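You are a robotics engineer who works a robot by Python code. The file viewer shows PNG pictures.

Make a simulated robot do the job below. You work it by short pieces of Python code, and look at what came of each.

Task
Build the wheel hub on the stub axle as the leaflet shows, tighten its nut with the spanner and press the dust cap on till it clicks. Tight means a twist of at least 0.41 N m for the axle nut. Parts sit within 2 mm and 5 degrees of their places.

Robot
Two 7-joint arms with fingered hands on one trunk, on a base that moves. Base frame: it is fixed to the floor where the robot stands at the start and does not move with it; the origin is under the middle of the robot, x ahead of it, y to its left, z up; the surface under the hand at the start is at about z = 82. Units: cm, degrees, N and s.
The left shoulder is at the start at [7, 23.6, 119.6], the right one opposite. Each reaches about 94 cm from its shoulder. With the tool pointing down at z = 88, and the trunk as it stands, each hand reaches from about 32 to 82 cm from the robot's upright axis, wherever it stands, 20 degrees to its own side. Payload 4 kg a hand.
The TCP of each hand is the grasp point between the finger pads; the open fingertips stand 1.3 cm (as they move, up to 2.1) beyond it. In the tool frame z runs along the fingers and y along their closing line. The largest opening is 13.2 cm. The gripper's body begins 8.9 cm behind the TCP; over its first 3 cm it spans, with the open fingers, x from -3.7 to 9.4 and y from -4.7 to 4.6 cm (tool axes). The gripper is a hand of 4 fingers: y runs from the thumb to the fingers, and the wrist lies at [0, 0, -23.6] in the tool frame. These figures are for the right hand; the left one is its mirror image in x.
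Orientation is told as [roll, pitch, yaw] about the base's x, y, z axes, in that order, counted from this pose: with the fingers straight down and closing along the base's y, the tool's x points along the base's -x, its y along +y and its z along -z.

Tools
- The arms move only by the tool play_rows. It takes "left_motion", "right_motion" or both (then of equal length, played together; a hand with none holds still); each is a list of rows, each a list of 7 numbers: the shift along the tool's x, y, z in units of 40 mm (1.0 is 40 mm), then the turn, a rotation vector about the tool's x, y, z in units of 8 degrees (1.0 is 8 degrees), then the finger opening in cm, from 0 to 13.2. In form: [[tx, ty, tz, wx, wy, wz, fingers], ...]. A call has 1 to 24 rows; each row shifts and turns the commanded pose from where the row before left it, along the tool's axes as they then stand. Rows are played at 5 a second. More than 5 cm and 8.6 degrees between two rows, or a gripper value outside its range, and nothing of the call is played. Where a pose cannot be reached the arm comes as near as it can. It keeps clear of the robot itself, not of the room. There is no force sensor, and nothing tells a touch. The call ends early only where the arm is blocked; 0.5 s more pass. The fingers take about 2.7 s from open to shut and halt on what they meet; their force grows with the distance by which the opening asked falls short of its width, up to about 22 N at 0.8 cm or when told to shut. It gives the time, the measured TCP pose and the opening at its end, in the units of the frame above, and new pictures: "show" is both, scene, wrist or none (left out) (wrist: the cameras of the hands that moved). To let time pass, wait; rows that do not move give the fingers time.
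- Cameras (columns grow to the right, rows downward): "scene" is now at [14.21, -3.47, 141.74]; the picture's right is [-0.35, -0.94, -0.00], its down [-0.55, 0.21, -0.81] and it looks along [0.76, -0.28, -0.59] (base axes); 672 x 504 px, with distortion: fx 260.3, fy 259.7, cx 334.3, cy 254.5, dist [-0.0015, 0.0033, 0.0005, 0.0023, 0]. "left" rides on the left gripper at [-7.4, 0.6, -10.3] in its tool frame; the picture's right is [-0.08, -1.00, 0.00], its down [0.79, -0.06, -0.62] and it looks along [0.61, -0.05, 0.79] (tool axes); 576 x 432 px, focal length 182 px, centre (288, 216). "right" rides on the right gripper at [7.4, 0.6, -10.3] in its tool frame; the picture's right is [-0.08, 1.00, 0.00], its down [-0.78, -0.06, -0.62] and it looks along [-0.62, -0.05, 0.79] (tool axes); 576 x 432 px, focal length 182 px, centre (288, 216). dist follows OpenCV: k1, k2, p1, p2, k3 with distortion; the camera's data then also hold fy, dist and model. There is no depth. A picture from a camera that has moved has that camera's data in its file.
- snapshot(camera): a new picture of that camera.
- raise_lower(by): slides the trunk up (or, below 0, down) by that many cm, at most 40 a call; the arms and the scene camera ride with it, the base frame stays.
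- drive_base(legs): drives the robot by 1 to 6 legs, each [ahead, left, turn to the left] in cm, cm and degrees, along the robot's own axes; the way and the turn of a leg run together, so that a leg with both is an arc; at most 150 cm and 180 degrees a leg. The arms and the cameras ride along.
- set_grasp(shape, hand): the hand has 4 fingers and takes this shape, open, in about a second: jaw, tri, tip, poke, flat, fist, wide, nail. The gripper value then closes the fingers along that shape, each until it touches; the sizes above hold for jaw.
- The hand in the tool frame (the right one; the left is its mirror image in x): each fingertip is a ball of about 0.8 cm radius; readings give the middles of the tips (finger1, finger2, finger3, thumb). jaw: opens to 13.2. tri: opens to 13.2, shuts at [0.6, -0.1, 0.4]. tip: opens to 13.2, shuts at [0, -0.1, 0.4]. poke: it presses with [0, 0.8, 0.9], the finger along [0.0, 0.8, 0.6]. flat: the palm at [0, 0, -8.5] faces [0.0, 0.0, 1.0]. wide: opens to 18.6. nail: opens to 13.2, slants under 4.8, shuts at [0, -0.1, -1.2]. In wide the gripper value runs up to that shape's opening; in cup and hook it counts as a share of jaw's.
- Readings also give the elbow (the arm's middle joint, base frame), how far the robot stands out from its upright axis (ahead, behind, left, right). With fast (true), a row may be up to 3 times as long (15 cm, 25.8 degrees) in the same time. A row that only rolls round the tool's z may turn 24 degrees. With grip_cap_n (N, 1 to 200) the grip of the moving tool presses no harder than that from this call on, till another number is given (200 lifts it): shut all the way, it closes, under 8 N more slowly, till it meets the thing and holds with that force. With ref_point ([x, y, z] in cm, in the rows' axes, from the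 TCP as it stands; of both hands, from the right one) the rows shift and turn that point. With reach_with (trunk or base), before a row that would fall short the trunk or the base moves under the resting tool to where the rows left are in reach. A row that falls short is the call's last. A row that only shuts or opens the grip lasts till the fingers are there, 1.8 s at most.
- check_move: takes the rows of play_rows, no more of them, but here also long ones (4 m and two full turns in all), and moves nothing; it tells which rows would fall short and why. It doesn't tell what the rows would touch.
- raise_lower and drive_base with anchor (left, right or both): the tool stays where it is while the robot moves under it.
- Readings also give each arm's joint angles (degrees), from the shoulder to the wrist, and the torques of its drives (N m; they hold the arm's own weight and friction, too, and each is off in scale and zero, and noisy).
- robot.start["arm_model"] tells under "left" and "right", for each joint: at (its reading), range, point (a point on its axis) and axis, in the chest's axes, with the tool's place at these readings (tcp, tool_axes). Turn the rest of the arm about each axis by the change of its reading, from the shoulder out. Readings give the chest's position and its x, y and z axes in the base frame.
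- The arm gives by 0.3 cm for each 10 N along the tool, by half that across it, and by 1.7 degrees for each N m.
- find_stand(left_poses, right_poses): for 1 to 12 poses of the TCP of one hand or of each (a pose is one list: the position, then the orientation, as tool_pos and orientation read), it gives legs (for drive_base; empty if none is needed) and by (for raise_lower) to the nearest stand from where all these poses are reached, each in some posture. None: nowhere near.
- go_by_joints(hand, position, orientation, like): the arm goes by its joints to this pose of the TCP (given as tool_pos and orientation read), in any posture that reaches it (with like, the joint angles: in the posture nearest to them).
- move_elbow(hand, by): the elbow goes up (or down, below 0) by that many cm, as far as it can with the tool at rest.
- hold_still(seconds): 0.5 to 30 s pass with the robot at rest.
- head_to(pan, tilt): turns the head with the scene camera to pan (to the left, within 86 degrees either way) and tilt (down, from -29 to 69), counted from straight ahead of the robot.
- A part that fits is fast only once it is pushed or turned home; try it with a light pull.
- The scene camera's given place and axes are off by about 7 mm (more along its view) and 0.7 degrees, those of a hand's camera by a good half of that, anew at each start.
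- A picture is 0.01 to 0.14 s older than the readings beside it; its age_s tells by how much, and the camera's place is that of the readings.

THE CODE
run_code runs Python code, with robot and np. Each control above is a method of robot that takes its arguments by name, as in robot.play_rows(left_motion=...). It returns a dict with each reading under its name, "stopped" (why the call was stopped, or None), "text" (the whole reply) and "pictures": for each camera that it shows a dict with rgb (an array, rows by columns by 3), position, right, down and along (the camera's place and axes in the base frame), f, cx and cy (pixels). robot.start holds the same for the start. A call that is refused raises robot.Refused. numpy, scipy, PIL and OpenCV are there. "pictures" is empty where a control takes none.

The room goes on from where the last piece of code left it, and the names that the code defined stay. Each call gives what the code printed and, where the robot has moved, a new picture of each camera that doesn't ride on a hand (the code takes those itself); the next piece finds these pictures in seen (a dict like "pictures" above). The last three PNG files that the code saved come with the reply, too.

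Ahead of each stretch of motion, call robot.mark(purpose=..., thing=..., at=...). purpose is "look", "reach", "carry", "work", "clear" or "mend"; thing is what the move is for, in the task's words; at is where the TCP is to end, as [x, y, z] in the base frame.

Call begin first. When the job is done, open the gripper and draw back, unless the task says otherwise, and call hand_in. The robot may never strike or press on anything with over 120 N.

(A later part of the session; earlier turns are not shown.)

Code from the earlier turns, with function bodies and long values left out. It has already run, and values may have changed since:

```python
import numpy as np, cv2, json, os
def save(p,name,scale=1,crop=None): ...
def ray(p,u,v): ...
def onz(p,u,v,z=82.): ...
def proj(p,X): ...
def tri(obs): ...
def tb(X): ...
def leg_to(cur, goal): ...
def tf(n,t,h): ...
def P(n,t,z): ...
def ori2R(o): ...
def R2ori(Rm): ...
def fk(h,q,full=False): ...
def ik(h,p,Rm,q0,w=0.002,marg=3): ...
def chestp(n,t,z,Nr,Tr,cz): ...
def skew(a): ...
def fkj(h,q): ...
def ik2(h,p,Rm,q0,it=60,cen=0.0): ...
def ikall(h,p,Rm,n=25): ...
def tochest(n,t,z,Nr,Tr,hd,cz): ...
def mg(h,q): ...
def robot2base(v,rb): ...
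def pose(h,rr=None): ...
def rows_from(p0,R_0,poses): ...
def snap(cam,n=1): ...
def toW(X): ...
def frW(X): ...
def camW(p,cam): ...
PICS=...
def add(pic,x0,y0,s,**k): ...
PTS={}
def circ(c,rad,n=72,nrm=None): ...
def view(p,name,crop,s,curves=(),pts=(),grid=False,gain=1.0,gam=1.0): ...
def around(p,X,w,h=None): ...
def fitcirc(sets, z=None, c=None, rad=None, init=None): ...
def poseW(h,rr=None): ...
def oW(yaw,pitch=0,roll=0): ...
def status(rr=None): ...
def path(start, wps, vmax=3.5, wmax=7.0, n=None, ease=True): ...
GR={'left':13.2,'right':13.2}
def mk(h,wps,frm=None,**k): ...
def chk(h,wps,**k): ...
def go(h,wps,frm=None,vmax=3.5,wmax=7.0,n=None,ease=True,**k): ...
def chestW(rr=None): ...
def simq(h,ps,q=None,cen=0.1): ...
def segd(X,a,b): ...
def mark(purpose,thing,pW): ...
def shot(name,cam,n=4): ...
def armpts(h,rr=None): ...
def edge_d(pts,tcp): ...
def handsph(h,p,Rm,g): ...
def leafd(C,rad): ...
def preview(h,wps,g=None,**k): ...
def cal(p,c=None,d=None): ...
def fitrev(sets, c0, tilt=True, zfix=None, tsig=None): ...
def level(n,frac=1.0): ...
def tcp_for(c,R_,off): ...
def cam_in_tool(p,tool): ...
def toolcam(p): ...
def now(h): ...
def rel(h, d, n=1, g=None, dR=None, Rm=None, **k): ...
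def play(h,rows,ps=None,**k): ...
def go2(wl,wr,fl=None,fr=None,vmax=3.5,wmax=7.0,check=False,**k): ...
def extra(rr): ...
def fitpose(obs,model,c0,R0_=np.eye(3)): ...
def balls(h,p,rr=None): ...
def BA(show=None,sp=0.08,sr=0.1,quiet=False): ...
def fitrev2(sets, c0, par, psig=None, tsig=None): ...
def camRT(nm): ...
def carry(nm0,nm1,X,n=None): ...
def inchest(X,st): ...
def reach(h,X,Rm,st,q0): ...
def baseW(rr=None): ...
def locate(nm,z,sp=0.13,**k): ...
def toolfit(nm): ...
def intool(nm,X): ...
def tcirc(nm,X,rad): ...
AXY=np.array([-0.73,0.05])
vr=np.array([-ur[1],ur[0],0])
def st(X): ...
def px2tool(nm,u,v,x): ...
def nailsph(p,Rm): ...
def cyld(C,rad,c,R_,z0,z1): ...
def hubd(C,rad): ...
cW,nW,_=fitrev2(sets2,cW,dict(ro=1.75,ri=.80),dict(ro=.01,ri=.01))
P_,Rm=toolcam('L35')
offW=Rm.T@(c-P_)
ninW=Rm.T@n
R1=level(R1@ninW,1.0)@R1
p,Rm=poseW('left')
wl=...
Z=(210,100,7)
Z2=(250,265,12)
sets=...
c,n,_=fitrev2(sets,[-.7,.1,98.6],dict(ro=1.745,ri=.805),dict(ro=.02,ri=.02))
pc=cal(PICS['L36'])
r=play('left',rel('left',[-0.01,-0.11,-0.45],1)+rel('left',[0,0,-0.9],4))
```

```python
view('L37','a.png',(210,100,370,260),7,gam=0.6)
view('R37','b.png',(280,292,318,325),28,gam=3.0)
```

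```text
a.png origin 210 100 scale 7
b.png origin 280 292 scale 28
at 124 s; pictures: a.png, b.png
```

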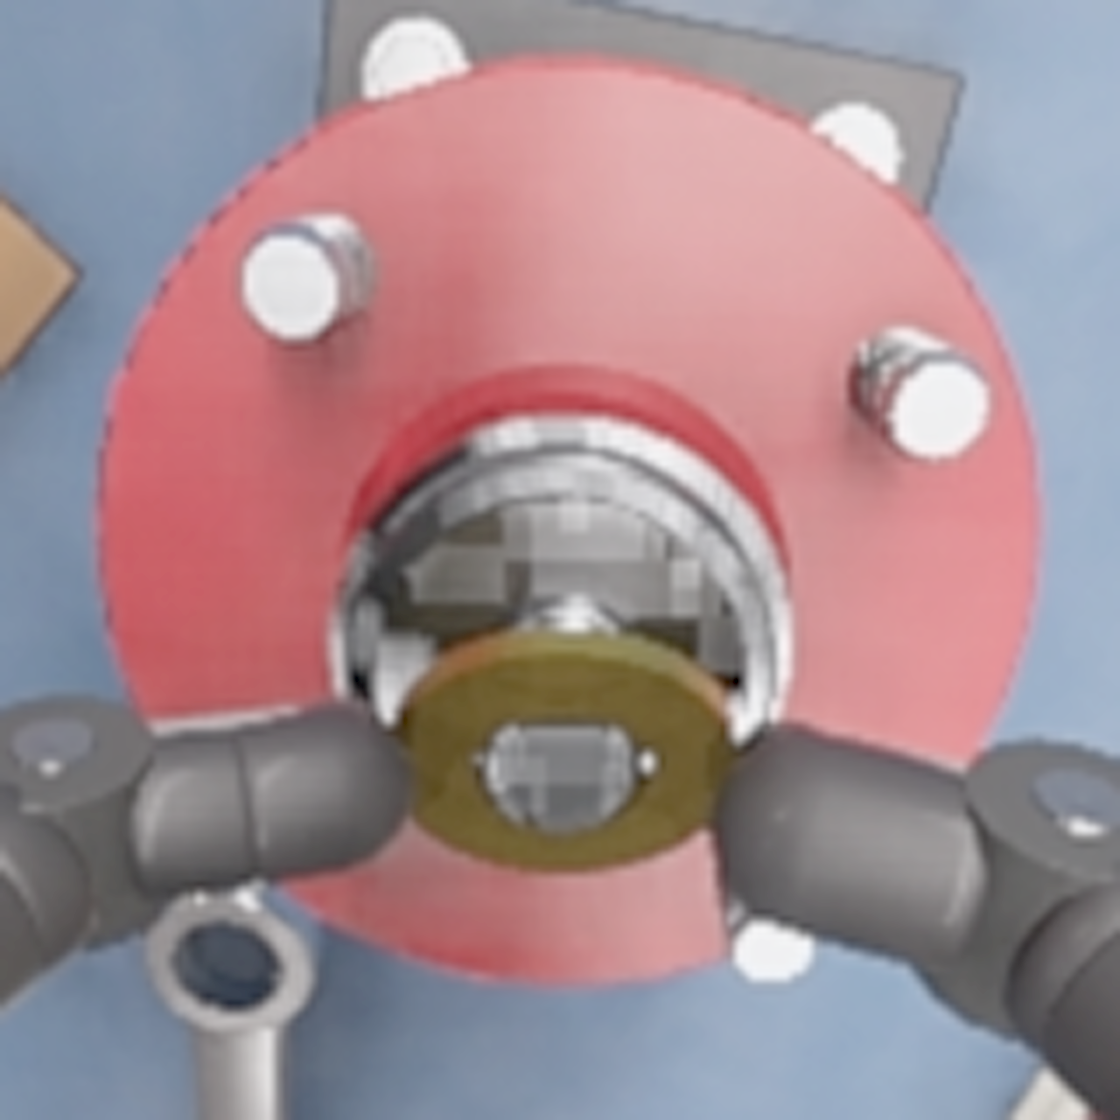

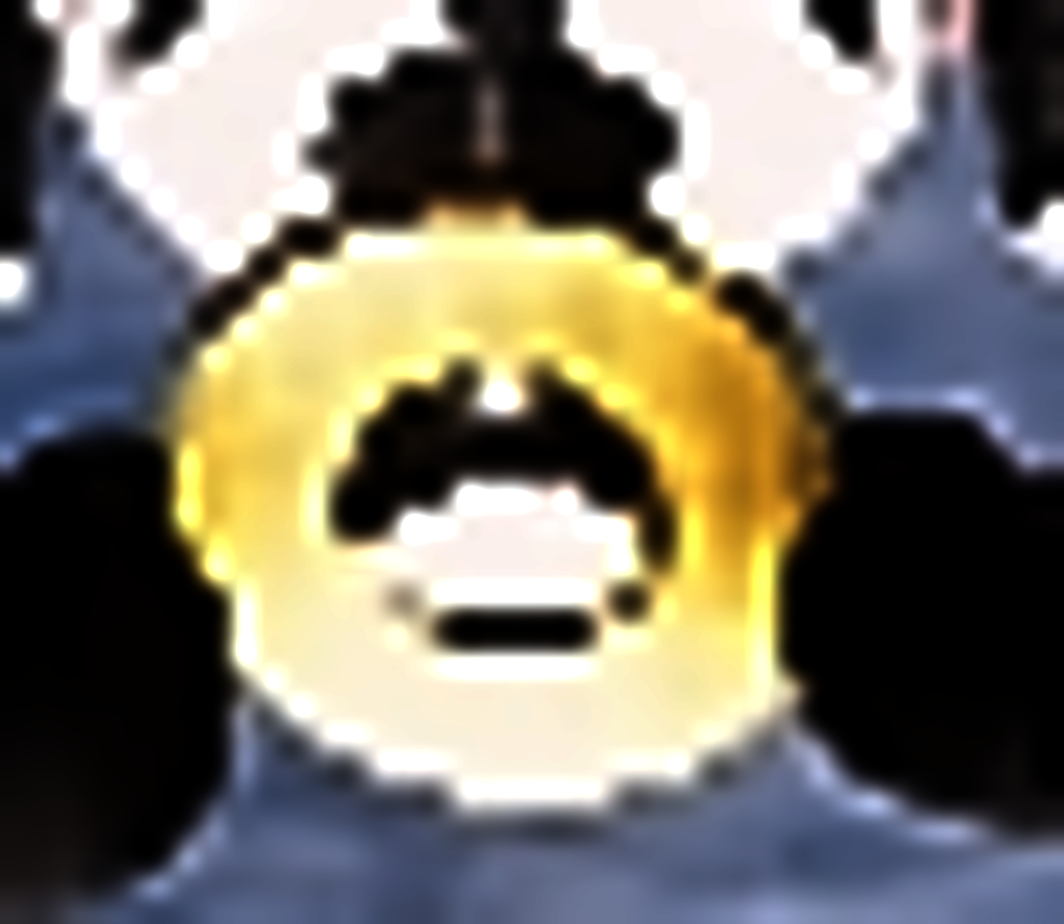

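```python
Z=(210,100,7);Z2=(250,265,12);Z3=(255,175,14);Z4=(280,292,28)
locate('L37',Z,hNL=(290,286),hFL=(938,411),hFR=(772,950),pFL=(963,76),wF=(82,272),ring=(232,963))
locate('R37',Z2,hFR=(271,156),hNR=(856,129),hFL=(336,440),hNL=(832,425),top=(580,561))
sets=[('L37',Z3,0,'ro',[(200,380),(300,298),(400,265),(500,255),(620,268),(720,305),(810,385),(770,612),(650,675),(500,697),(340,675),(220,610)]),('L37',Z3,'h','ro',[(240,290),(350,230),(500,205),(650,228),(780,305)]),
('R37',Z4,0,'ro',[(172,440),(230,315),(345,232),(480,215),(620,232),(750,325),(825,450),(780,705),(680,780),(530,812),(380,775),(260,690)]),('R37',Z4,0,'ri',[(328,510),(385,395),(500,352),(620,400),(678,520),(640,612),(515,652),(390,612)])]
c,n,prw=fitrev2(sets,[-.7,.05,97.1],dict(ro=1.73,ri=.85,h=-0.28),dict(ro=.02,ri=.02,h=.08))
pc=cal(PICS['L37']);print('tip',fitcirc([('L37',Z3,[(345,480),(380,565),(440,608),(490,618),(560,598),(620,540),(637,480)])],z=97.27))
view('L37','a.png',(255,175,330,245),14,[circ(PTS['top'],.71),circ(c,.85,nrm=n),circ(c-.28*n,.85,nrm=n),circ(c,1.73,nrm=n)],gam=0.6)
print('mid',c-.14*n)
```

```text
L37 dp [ 0.16  0.02  0.03  0.08 -0.19  0.05] res {'hNL': 0.3, 'hFL': 0.2, 'hFR': 0.2, 'pFL': 0.3, 'wF': 1.0, 'ring': 0.7}
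R37 dp [-0.04  0.03  0.04 -0.   -0.01 -0.01] res {'hFR': 0.1, 'hNR': 0.4, 'hFL': 0.2, 'hNL': 0.3, 'top': 0.2}
centre [-0.65 -0.09 97.15] tilt [  6.85 -28.46] {'ro': 1.7, 'ri': 0.862, 'h': -0.292} rms px 0.3 sd [0.01 0.01 0.01] [0.73 0.59]
tip (array([-0.71,  0.04, 97.27,  0.69]), 0.009)
a.png origin 255 175 scale 14
mid [-0.67 -0.03 97.02]
at 124 s; pictures: a.png
```

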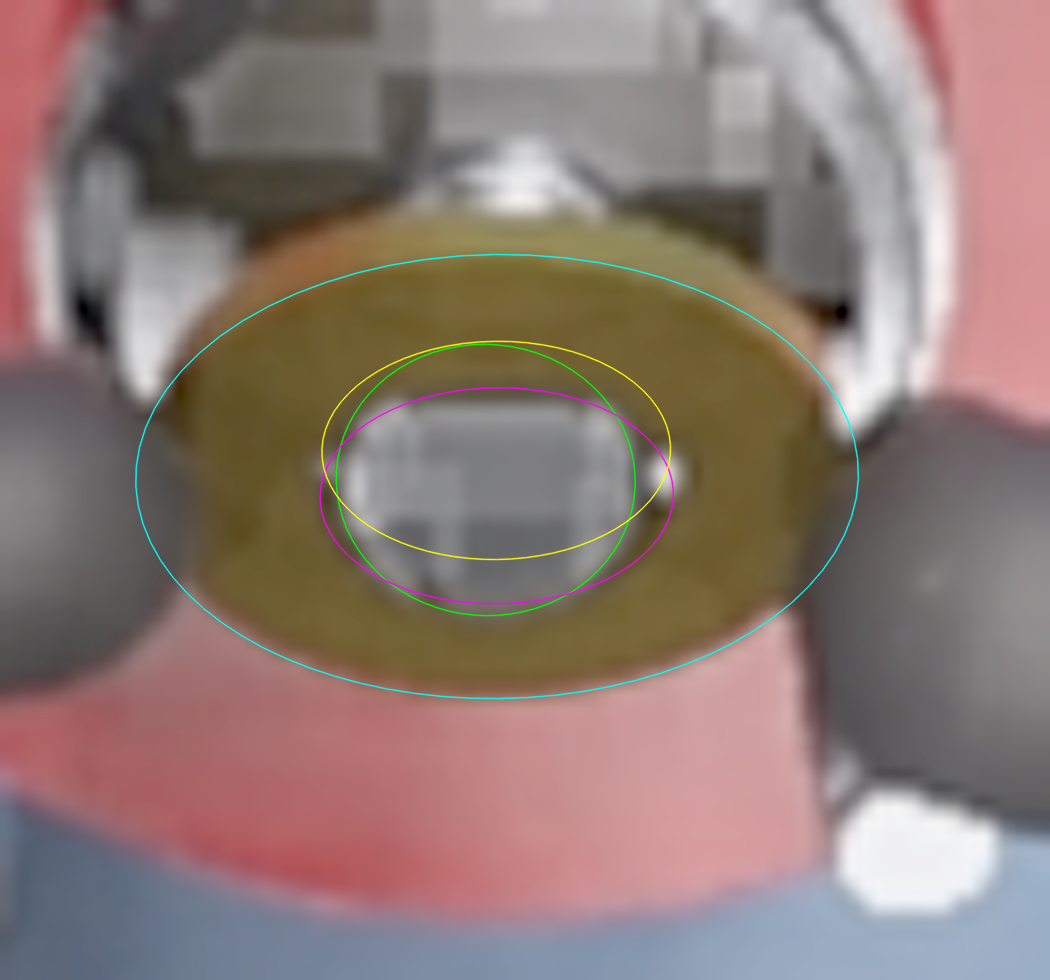

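```python
cm=c-.146*n;P_,Rm=toolfit('L37');offW=Rm.T@(cm-P_);print(offW)
Rm=poseW('left')[1];P0=cm-Rm@offW
ps=[]
for f_,dv in((0.17,[0,0.04,0.08]),(0.38,[-0.02,0.08,0.10]),(0.60,[-0.04,0.11,0.06]),(0.78,[-0.05,0.12,0.0]),(0.86,[-0.05,0.12,-0.05])):
    R1=level(n,f_*np.arccos(n[2])/np.sqrt(1-n[2]**2))@Rm;ps.append((cm+dv-R1@offW,R1,0))
print(R2ori(ps[-1][1]))
mark('mend','washer',ps[-1][0])
r=play('left',rows_from(P0,Rm,ps),ps);status();print(r['left_fingertips'],r['left_joint torques'])
shot('L38','left');shot('R38','right')
view('L38','a.png',(210,100,370,260),7,gam=0.7)
view('R38','b.png',(250,265,350,340),12,gam=1.2)
```

```text
[-0.   -0.16 -0.36]
[-1.31 11.61 94.79]
left [-0.87  0.03 96.69] [-1.2 11.7 94.6] gap 2.45 q [120.4, 22.8, -115.5, 107.4, -56.7, 21.4, 1.8] elbow [-15.51  31.2  135.12]
right [ -0.88 -19.09  98.7 ] [-0.4 -0.1 89.7] gap 1.91 q [126.0, 30.5, -119.5, 109.0, -70.6, 25.2, -14.5] elbow [-18.33 -41.85 136.65]
base [-51.93  -3.37] 0.2 chest z 119.42 t 125.9 stopped None
[[-2.24, 9.12, -0.35], [0.01, 1.95, -1.03], [2.3, 9.01, -0.24], [-0.01, -2.39, -1.24]] [19.82, 0.26, 7.59, -3.35, 0.3, 0.14, -0.08]
a.png origin 210 100 scale 7
b.png origin 250 265 scale 12
at 126 s; pictures: scene, a.png, b.png
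```

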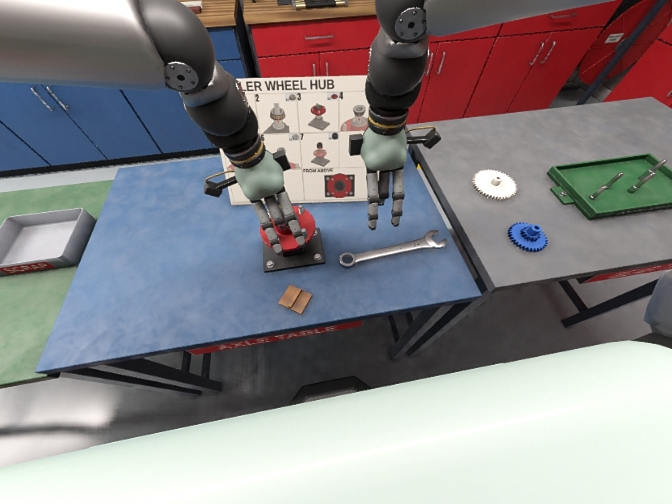

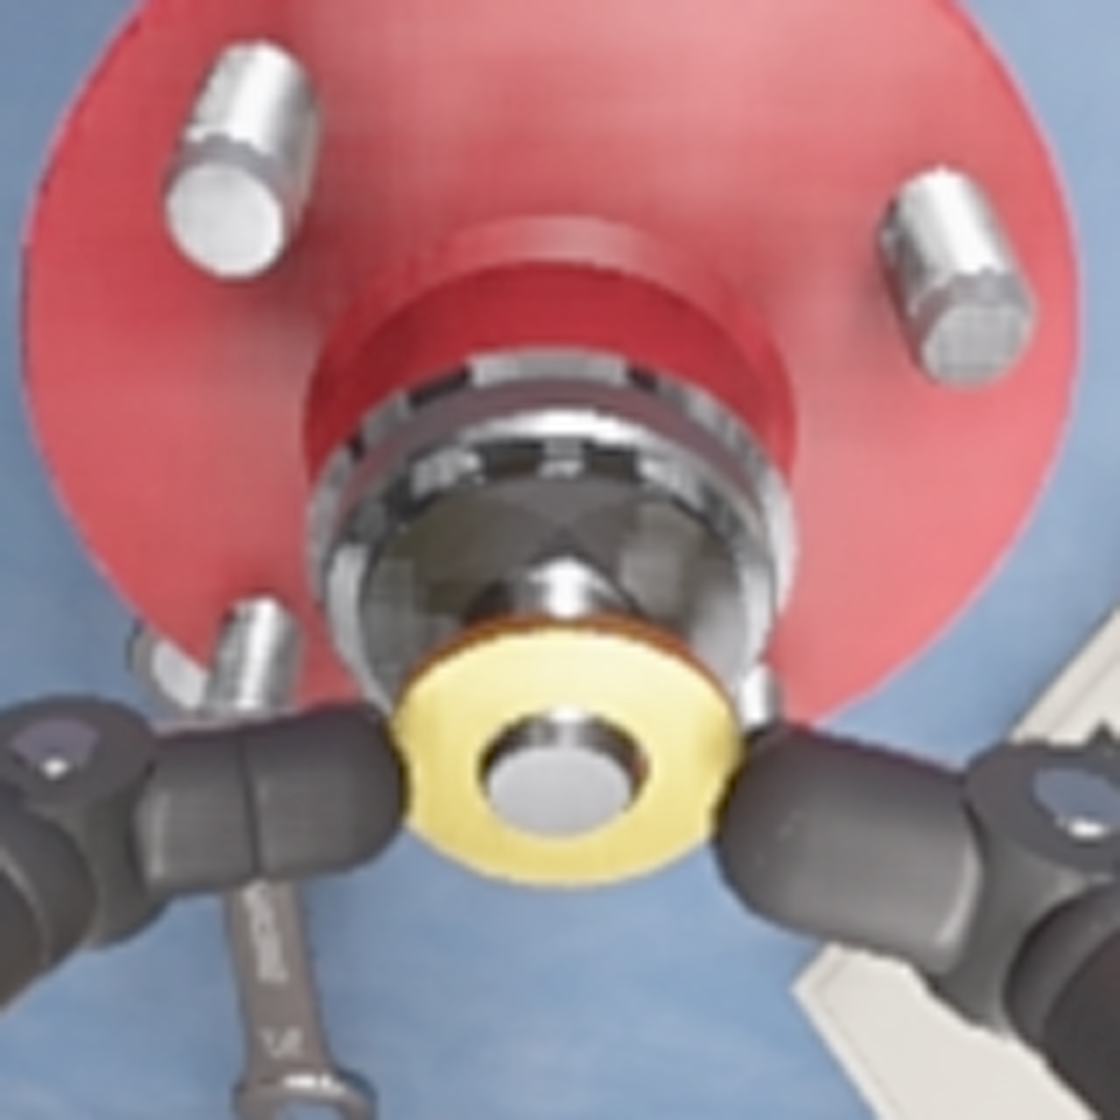

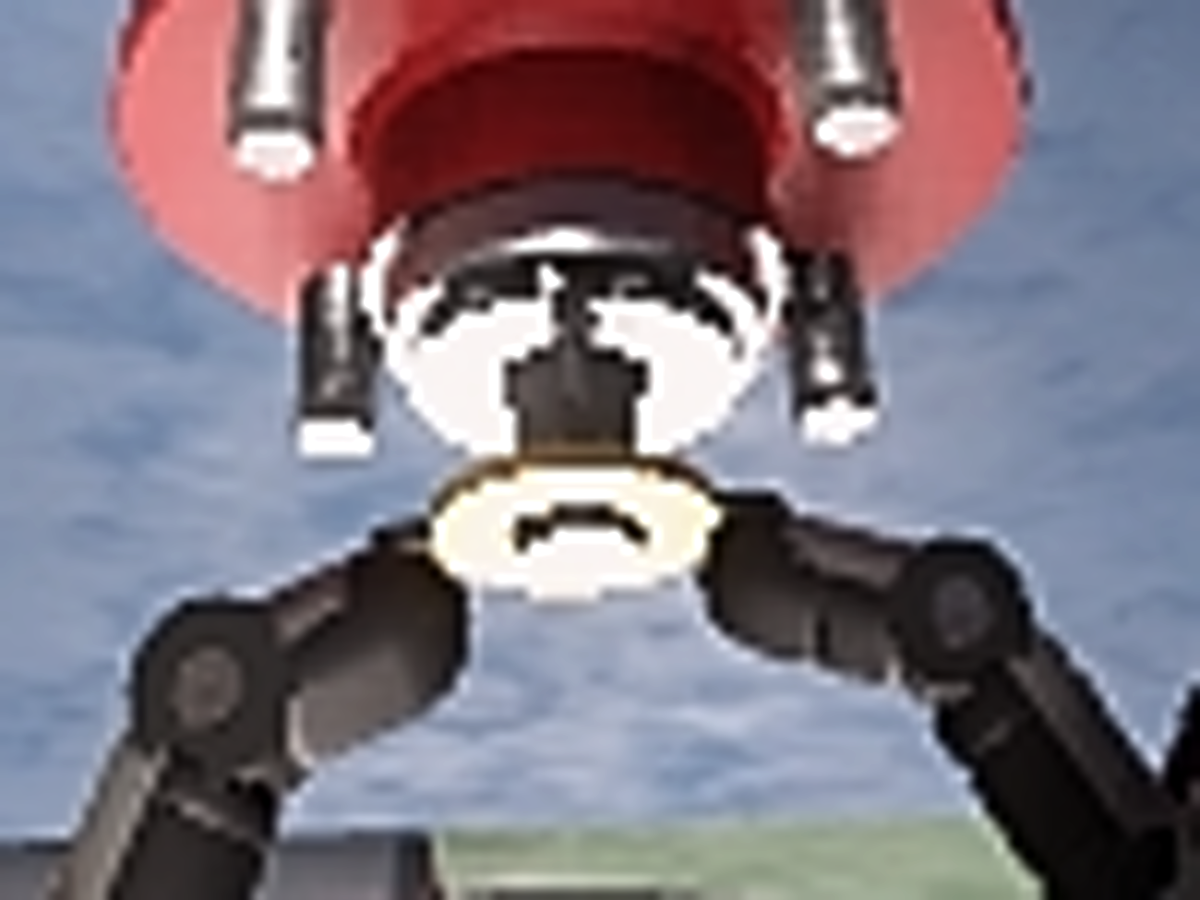

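```python
status()
import inspect
shot('L39','left'); shot('R39','right')
view('R39','a.png',(240,255,360,345),8)
view('L39','b.png',(200,150,400,330),5)
```

```text
left [-0.87  0.03 96.69] [-1.2 11.7 94.6] gap 2.45 q [120.4, 22.8, -115.5, 107.4, -56.7, 21.4, 1.8] elbow [-15.51  31.2  135.12]
right [ -0.88 -19.09  98.7 ] [-0.4 -0.1 89.7] gap 1.91 q [126.0, 30.5, -119.5, 109.0, -70.6, 25.2, -14.5] elbow [-18.33 -41.85 136.65]
base [-51.93  -3.37] 0.2 chest z 119.42 t 125.9 stopped None
a.png origin 240 255 scale 8
b.png origin 200 150 scale 5
at 126 s; pictures: a.png, b.png
```

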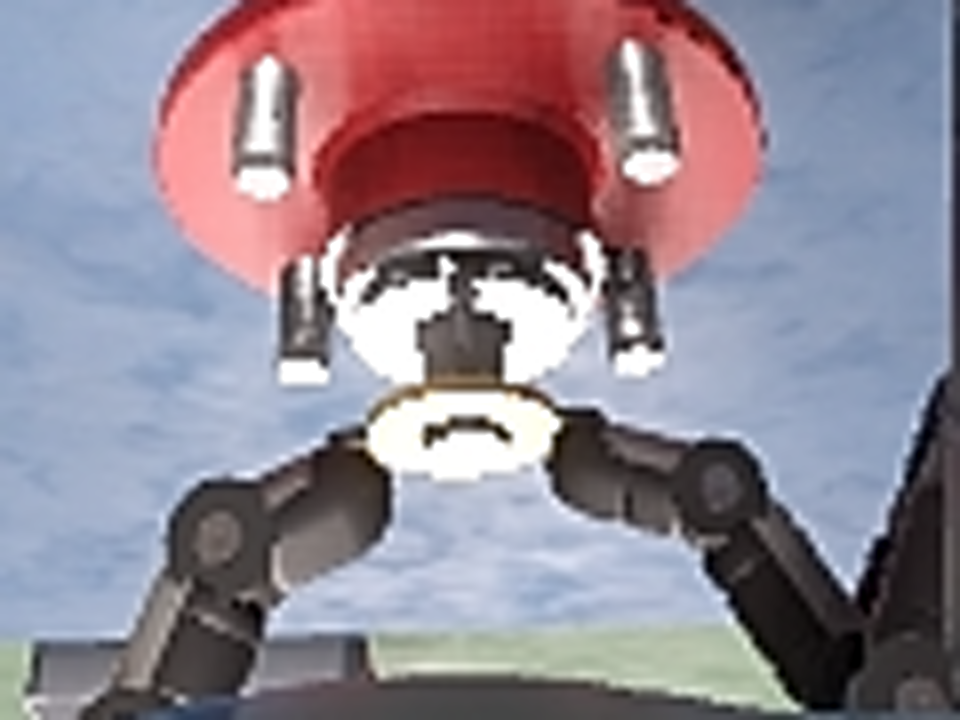

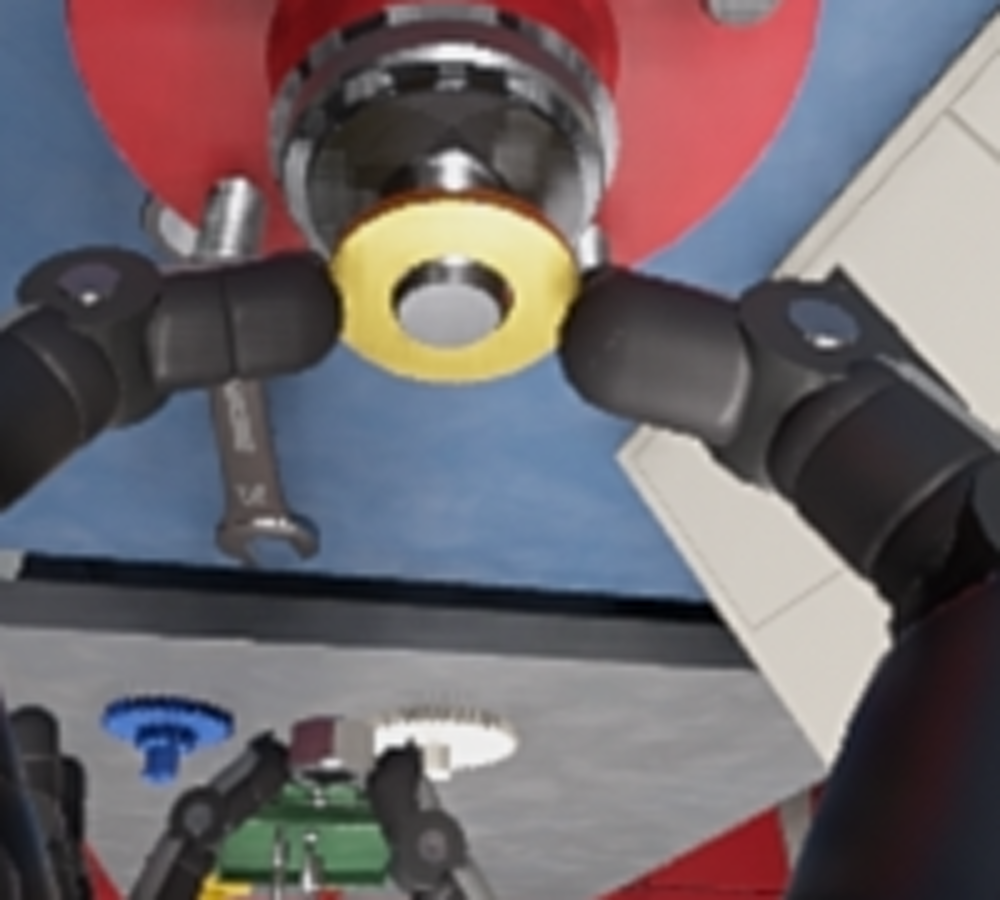

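```python
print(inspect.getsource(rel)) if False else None
p,R=poseW('left')
mark('carry','washer',p+[0,0,-1.25])
rows=rel('left',[0,0,-1.25],n=4)
print(np.round(rows,3))
r=play('left',rows)
status()
shot('L40','left'); shot('R40','right')
view('R40','a.png',(240,255,360,345),8)
view('L40','b.png',(200,150,400,330),5)
```

```text
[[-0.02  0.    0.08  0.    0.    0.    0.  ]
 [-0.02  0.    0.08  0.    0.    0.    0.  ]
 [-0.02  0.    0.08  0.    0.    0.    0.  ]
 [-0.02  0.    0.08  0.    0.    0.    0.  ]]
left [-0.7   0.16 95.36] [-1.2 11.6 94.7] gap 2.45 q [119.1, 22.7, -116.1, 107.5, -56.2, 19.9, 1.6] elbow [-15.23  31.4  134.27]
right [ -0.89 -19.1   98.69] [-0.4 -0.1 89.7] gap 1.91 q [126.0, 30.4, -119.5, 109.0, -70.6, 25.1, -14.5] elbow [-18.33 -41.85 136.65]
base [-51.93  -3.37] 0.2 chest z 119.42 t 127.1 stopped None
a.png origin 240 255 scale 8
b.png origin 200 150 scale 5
at 127 s; pictures: scene, a.png, b.png
```

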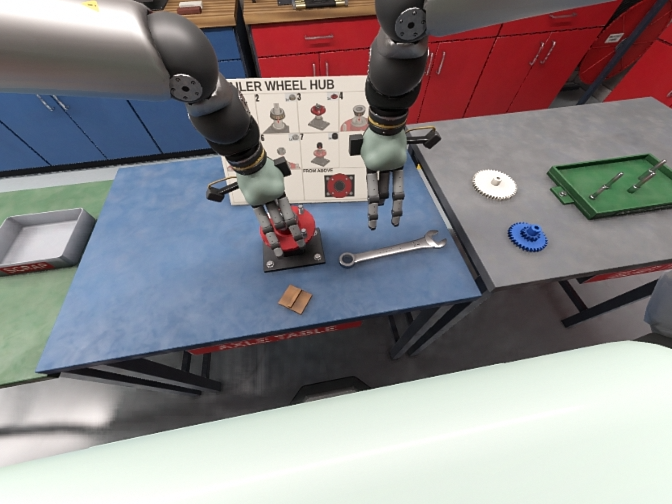

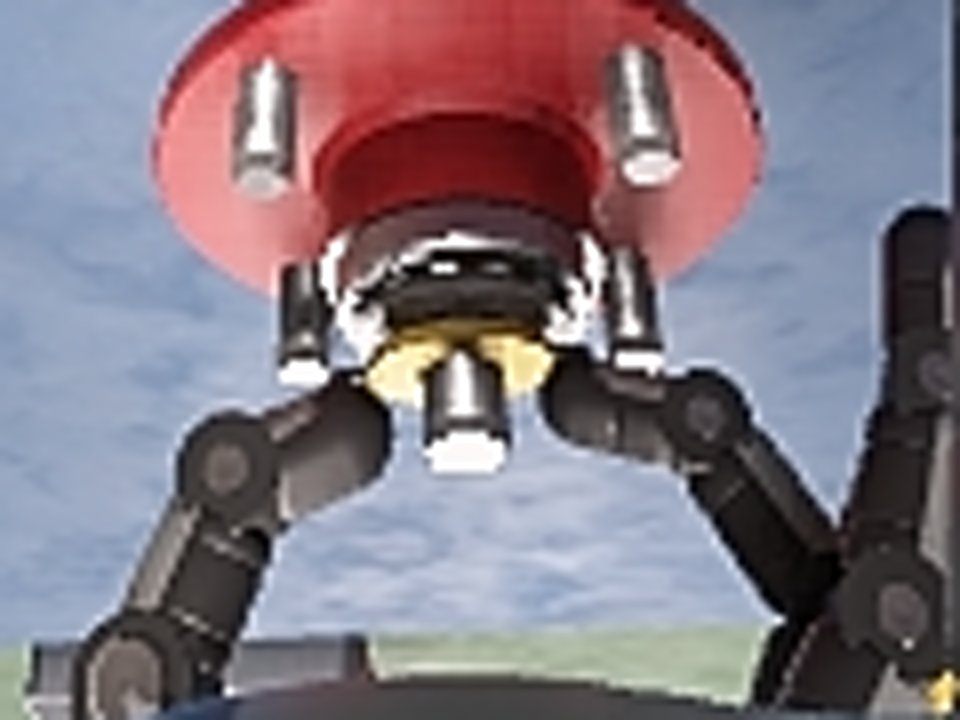

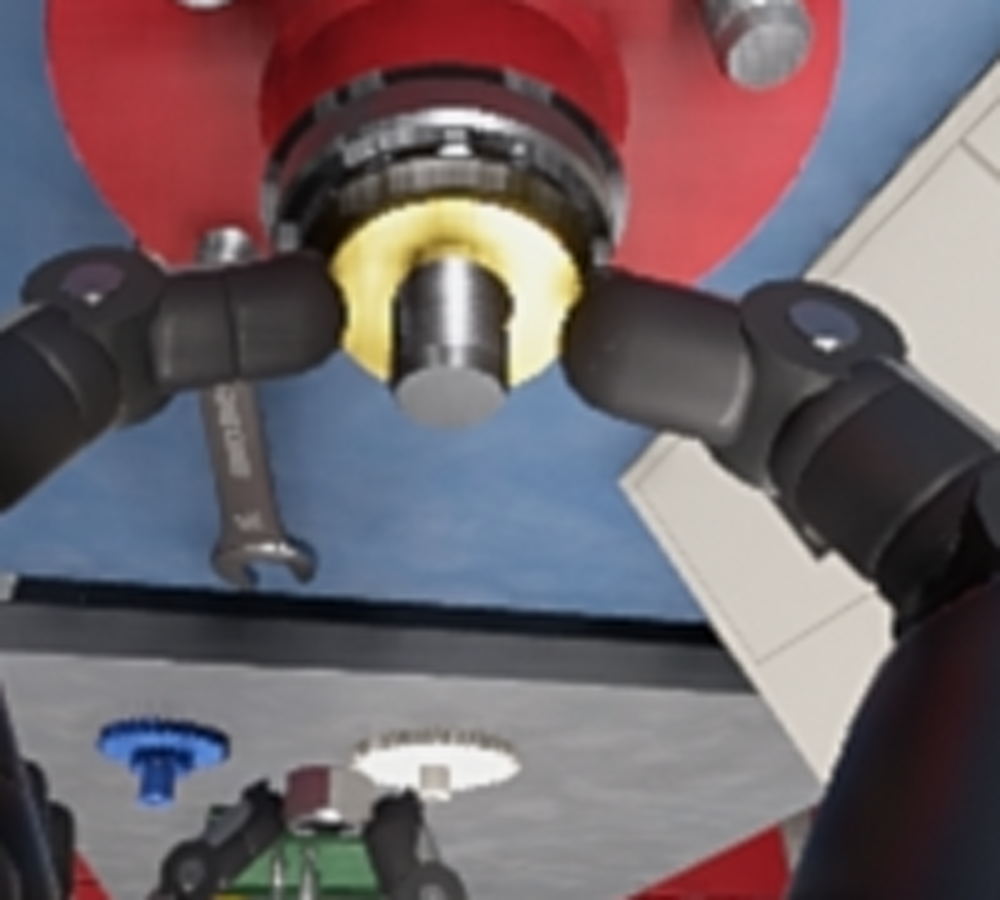

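```python
p,R=poseW('left')
mark('carry','washer',p+[0,0,-0.25])
rows=rel('left',[0,0,-0.25],n=1)
r=play('left',rows)
mark('clear','washer',p+[0,0,0.3])
rows=rel('left',[0,0,0],n=1,g=3.2)+rel('left',[0,0,0.55],n=2,g=3.8)
print(np.round(rows,3))
r=play('left',rows)
GR['left']=3.8
status()
shot('L41','left'); shot('R41','right')
view('R41','a.png',(240,255,360,345),8)
view('L41','b.png',(200,150,400,330),5)
```

```text
[[ 0.    0.    0.    0.    0.    0.    3.2 ]
 [ 0.01 -0.   -0.07  0.    0.    0.    3.8 ]
 [ 0.01 -0.   -0.07  0.    0.    0.    3.8 ]]
left [-0.87  0.07 95.68] [-1.1 11.7 94.7] gap 3.7 q [119.3, 22.7, -115.8, 107.3, -56.4, 20.3, 1.6] elbow [-15.06  31.07 134.4 ]
right [ -0.89 -19.1   98.7 ] [-0.4 -0.1 89.7] gap 1.91 q [126.0, 30.5, -119.5, 109.0, -70.6, 25.1, -14.5] elbow [-18.33 -41.85 136.65]
base [-51.93  -3.37] 0.2 chest z 119.42 t 129.4 stopped None
a.png origin 240 255 scale 8
b.png origin 200 150 scale 5
at 129 s; pictures: scene, a.png, b.png
```

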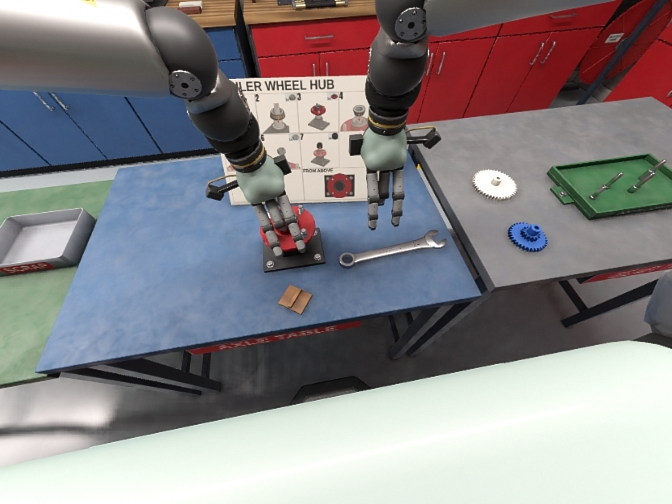

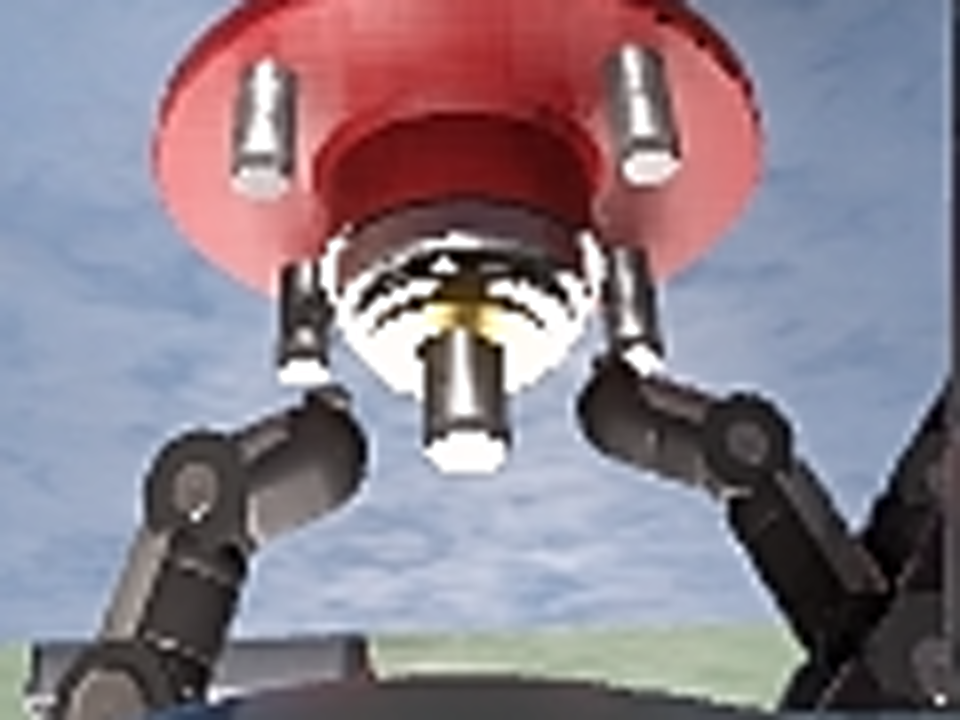

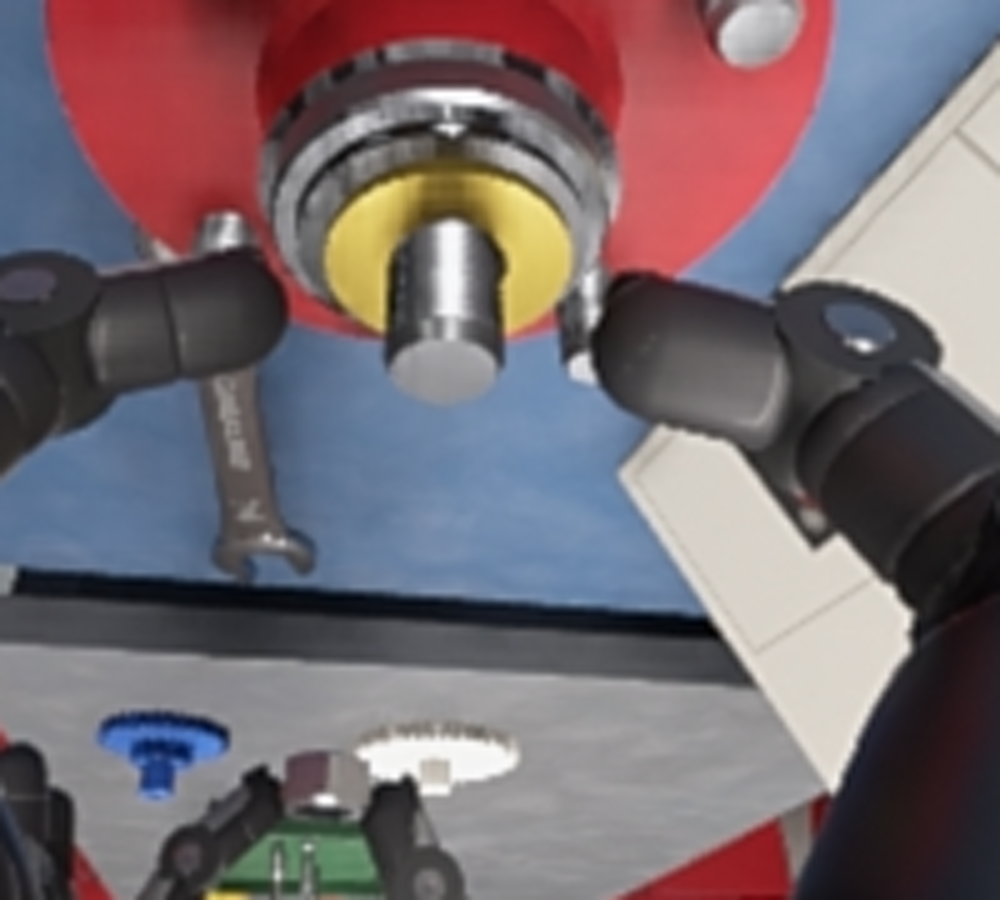

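```python
pl,Rl=poseW('left'); pr,Rr=poseW('right')
wl=[(pl+[0,0,4.0],Rl,3.8),(np.array([-0.7,20.,99.]),oW(90),3.8)]
wr=[(pr+[0,0,1.0],Rr,0),(np.array([-0.73,-9,99.7]),oW(170),0),(np.array([-0.73,0.05,99.7]),oW(240),0)]
print(preview('left',wl,3.8))
print(preview('right',wr,0))
```

```text
[-0.87  0.07 97.41] [ 119.   23. -113.  106.  -59.   22.    1.] err 0.0 leaflet hand 16.6 arm 36.1
[-0.87  0.07 99.68] [ 121.   23. -111.  105.  -61.   24.    0.] err 0.0 leaflet hand 17.7 arm 37.4
[-0.86  0.73 99.68] [ 121.   22. -112.  105.  -63.   25.   -1.] err 0.0 leaflet hand 17.7 arm 37.3
[-0.85  2.53 99.65] [ 122.   23. -113.  105.  -65.   26.   -3.] err 0.0 leaflet hand 17.9 arm 37.4
[-0.82  5.39 99.6 ] [ 123.   25. -114.  106.  -66.   26.   -7.] err 0.0 leaflet hand 18.1 arm 37.5
[-0.79  9.22 99.49] [ 125.   28. -117.  107.  -68.   26.  -11.] err 0.0 leaflet hand 18.4 arm 37.6
[-0.75 13.94 99.3 ] [ 126.   33. -120.  108.  -70.   26.  -17.] err 0.0 leaflet hand 18.8 arm 37.7
[-0.72 18.14 99.1 ] [ 128.   37. -123.  108.  -72.   25.  -23.] err 0.0 leaflet hand 19.2 arm 37.7
[-0.7 20.  99. ] [ 128.   38. -124.  108.  -73.   25.  -25.] err 0.0 leaflet hand 19.4 arm 37.7
None
[ -0.89 -19.1   99.7 ] [ 127.   30. -120.  108.  -71.   26.  -16.] err 0.0 leaflet hand 15.0 arm 34.2
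[ -0.89 -18.99  99.7 ] [ 127.   30. -120.  108.  -70.   27.  -21.] err 0.0 leaflet hand 15.1 arm 34.2
[ -0.88 -18.67  99.7 ] [ 127.   30. -120.  108.  -70.   27.  -27.] err 0.0 leaflet hand 15.3 arm 34.3
[ -0.87 -18.16  99.7 ] [ 127.   29. -120.  108.  -70.   27.  -33.] err 0.0 leaflet hand 15.7 arm 34.3
[ -0.86 -17.49  99.7 ] [ 127.   28. -120.  107.  -69.   27.  -38.] err 0.0 leaflet hand 16.1 arm 34.4
[ -0.84 -16.69  99.7 ] [ 127.   27. -120.  107.  -69.   28.  -44.] err 0.0 leaflet hand 16.5 arm 34.5
[ -0.82 -15.78  99.7 ] [ 127.   26. -120.  106.  -69.   28.  -49.] err 0.0 leaflet hand 17.1 arm 34.6
[ -0.8 -14.8  99.7] [ 127.   24. -119.  106.  -68.   28.  -54.] err 0.0 leaflet hand 17.7 arm 34.7
[ -0.78 -13.77  99.7 ] [ 126.   23. -119.  105.  -68.   29.  -60.] err 0.0 leaflet hand 18.1 arm 34.8
[ -0.77 -12.73  99.7 ] [ 126.   21. -119.  104.  -68.   29.  -65.] err 0.0 leaflet hand 17.8 arm 34.9
[ -0.75 -11.69  99.7 ] [ 126.   20. -118.  104.  -67.   29.  -70.] err 0.0 leaflet hand 17.5 arm 35.0
[ -0.74 -10.69  99.7 ] [ 126.   18. -118.  103.  -67.   30.  -76.] err 0.0 leaflet hand 17.4 arm 35.2
[-0.73 -9.76 99.7 ] [ 126.   17. -118.  102.  -66.   30.  -81.] err 0.0 leaflet hand 17.3 arm 35.3
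[-0.73 -8.91 99.7 ] [ 126.   15. -118.  101.  -66.   30.  -87.] err 0.0 leaflet hand 17.3 arm 35.4
[-0.73 -8.12 99.7 ] [ 126.   14. -118.  100.  -66.   31.  -92.] err 0.0 leaflet hand 17.3 arm 35.5
[-0.73 -7.32 99.7 ] [ 126.   13. -118.  100.  -65.   31.  -98.] err 0.0 leaflet hand 17.5 arm 35.6
[-0.73 -6.51 99.7 ] [ 126.   12. -118.   99.  -65.   31. -104.] err 0.0 leaflet hand 17.7 arm 35.8
[-0.73 -5.71 99.7 ] [ 126.   11. -118.   98.  -65.   32. -109.] err 0.0 leaflet hand 18.0 arm 35.9
[-0.73 -4.9  99.7 ] [ 126.    9. -118.   97.  -64.   32. -115.] err 0.0 leaflet hand 18.0 arm 36.0
[-0.73 -4.09 99.7 ] [ 126.    8. -118.   97.  -64.   33. -121.] err 0.0 leaflet hand 17.7 arm 36.1
[-0.73 -3.28 99.7 ] [ 126.    7. -118.   96.  -63.   33. -126.] err 0.0 leaflet hand 17.4 arm 36.2
[-0.73 -2.47 99.7 ] [ 126.    5. -118.   95.  -62.   34. -132.] err 0.0 leaflet hand 17.2 arm 36.4
[-0.73 -1.66 99.7 ] [ 127.    4. -119.   94.  -61.   35. -137.] err 0.0 leaflet hand 17.1 arm 36.5
[-0.73 -0.84 99.7 ] [ 127.    3. -120.   93.  -60.   36. -143.] err 0.0 leaflet hand 17.0 arm 36.7
[-0.73 -0.21 99.7 ] [ 128.    1. -120.   92.  -59.   36. -147.] err 0.0 leaflet hand 17.0 arm 36.8
[-0.73  0.05 99.7 ] [ 128.    1. -121.   92.  -58.   37. -148.] err 0.0 leaflet hand 17.0 arm 36.8
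None
at 129 s; pictures: none, as the robot has not moved
```

```python
wr=[(pr+[0,0,0.8],oW(98),0),(np.array([-0.73,-10,99.7]),oW(170),0),(np.array([-0.73,0.05,99.2]),oW(240),0)]
ok=go2(wl,wr,check=True,wmax=8.0)
if ok:
    mark('carry','axle nut',[-0.73,0.05,99.2])
    r=go2(wl,wr,wmax=8.0)
    status()
    shot('L42','left'); shot('R42','right')
    view('L42','a.png',(225,255,345,345),8)
    view('R42','b.png',(200,130,400,310),5)
```

```text
22 rows every row is in reach
left 
left [-0.9  20.07 98.97] [-0.5  0.1 90.3] gap 3.74 q [131.8, 37.6, -128.4, 110.3, -68.9, 25.9, -23.3] elbow [-22.04  39.72 137.57]
right [-0.88 -0.03 99.  ] [  -0.2    0.  -119.9] gap 1.92 q [132.7, -1.8, -127.8, 94.9, -47.2, 39.4, -142.4] elbow [-17.8  -23.13 141.83]
base [-51.93  -3.37] 0.2 chest z 119.44 t 135.0 stopped None
a.png origin 225 255 scale 8
b.png origin 200 130 scale 5
at 135 s; pictures: scene, a.png, b.png
```

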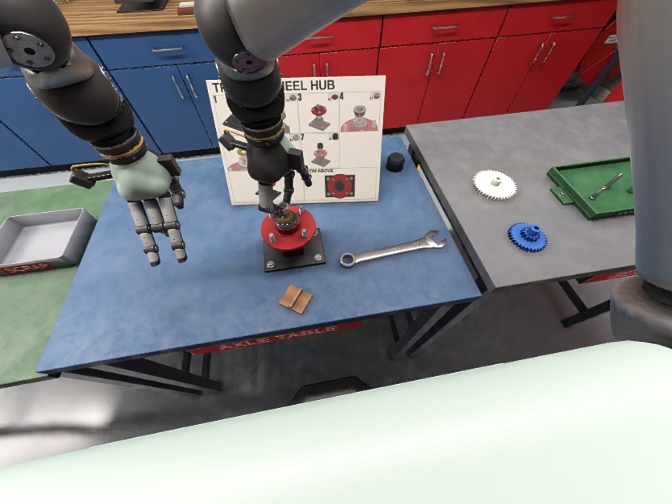

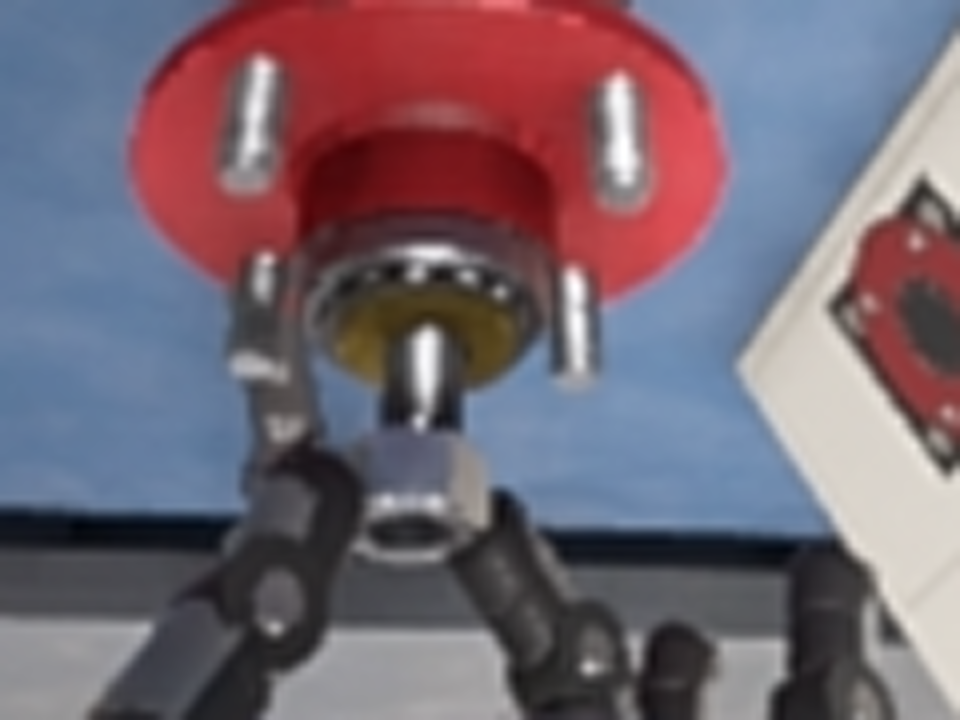

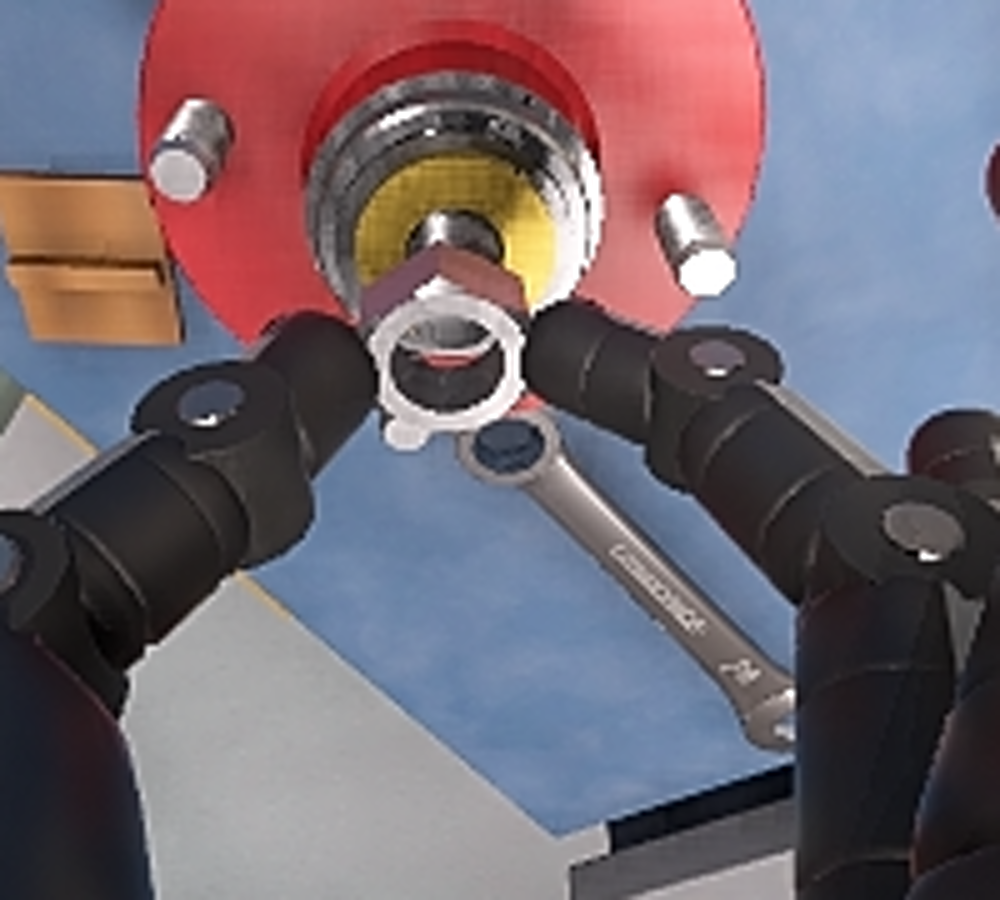

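```python
print({k:np.round(v,2) for k,v in PTS.items()})
AX=np.array([AXY[0],AXY[1],0.])
def axc(z,r): return circ(AX+[0,0,z],r)
view('R42','b.png',(250,150,330,230),12,gam=0.8)
view('L42','a.png',(250,275,310,335),16,gam=0.8)
view('R42','c.png',(170,60,410,260),4,pts=[PTS[k] for k in ['hNL','hFL','hFR','hNR','ring','pFL','pFR','pNL','pNR','wL','wF','wR','wN']])
```

```text
{'bFL': array([ 3.09,  5.85, 83.33]), 'bFR': array([ 3.  , -5.73, 83.3 ]), 'bNL': array([-4.54,  5.89, 83.31]), 'bNR': array([-4.61, -5.65, 83.29]), 'cap': array([ 25.73, -34.63,  85.06]), 'lBL': array([17.65, 16.19, 82.51]), 'lBR': array([ 11.63, -25.44,  82.59]), 'lTR': array([ 28.19, -28.4 , 107.34]), 'nose': array([ 1.4 , 18.34, 87.08]), 'nut': array([-16.36, -30.04,  82.78]), 'pFL': array([ 4.68,  7.46, 82.84]), 'pFR': array([ 4.65, -7.36, 82.81]), 'pNL': array([-6.07,  7.49, 82.9 ]), 'pNR': array([-6.14, -7.3 , 82.84]), 'ring': array([ -6.73, -12.72,  83.33]), 'sF': array([ 5.5 , 16.01, 87.29]), 'sL': array([ 3.51, 22.66, 87.35]), 'sN': array([-3.11, 20.64, 87.31]), 'sR': array([-1.15, 13.98, 87.29]), 'top': array([-0.73,  0.05, 97.27]), 'wF': array([-10.64,   1.72,  82.52]), 'wL': array([-14.74,   4.75,  82.63]), 'wN': array([-18.26,  -0.01,  82.69]), 'wR': array([-14.14,  -3.06,  82.53]), 'wash': array([-14.48,   0.87,  83.64]), 'bigc': array([ 35.37, -34.31,  83.57]), 'lbase': array([ 30.65, -28.06,  82.05]), 'small': array([28.38, 21.86, 83.15]), 'hFL': array([ 2.74,  3.42, 94.05]), 'hFR': array([ 2.66, -3.51, 94.07]), 'hNL': array([-4.21,  3.49, 94.07]), 'hNR': array([-4.23, -3.46, 94.07])}
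b.png origin 250 150 scale 12
a.png origin 250 275 scale 16
c.png origin 170 60 scale 4
at 135 s; pictures: b.png, a.png, c.png
```

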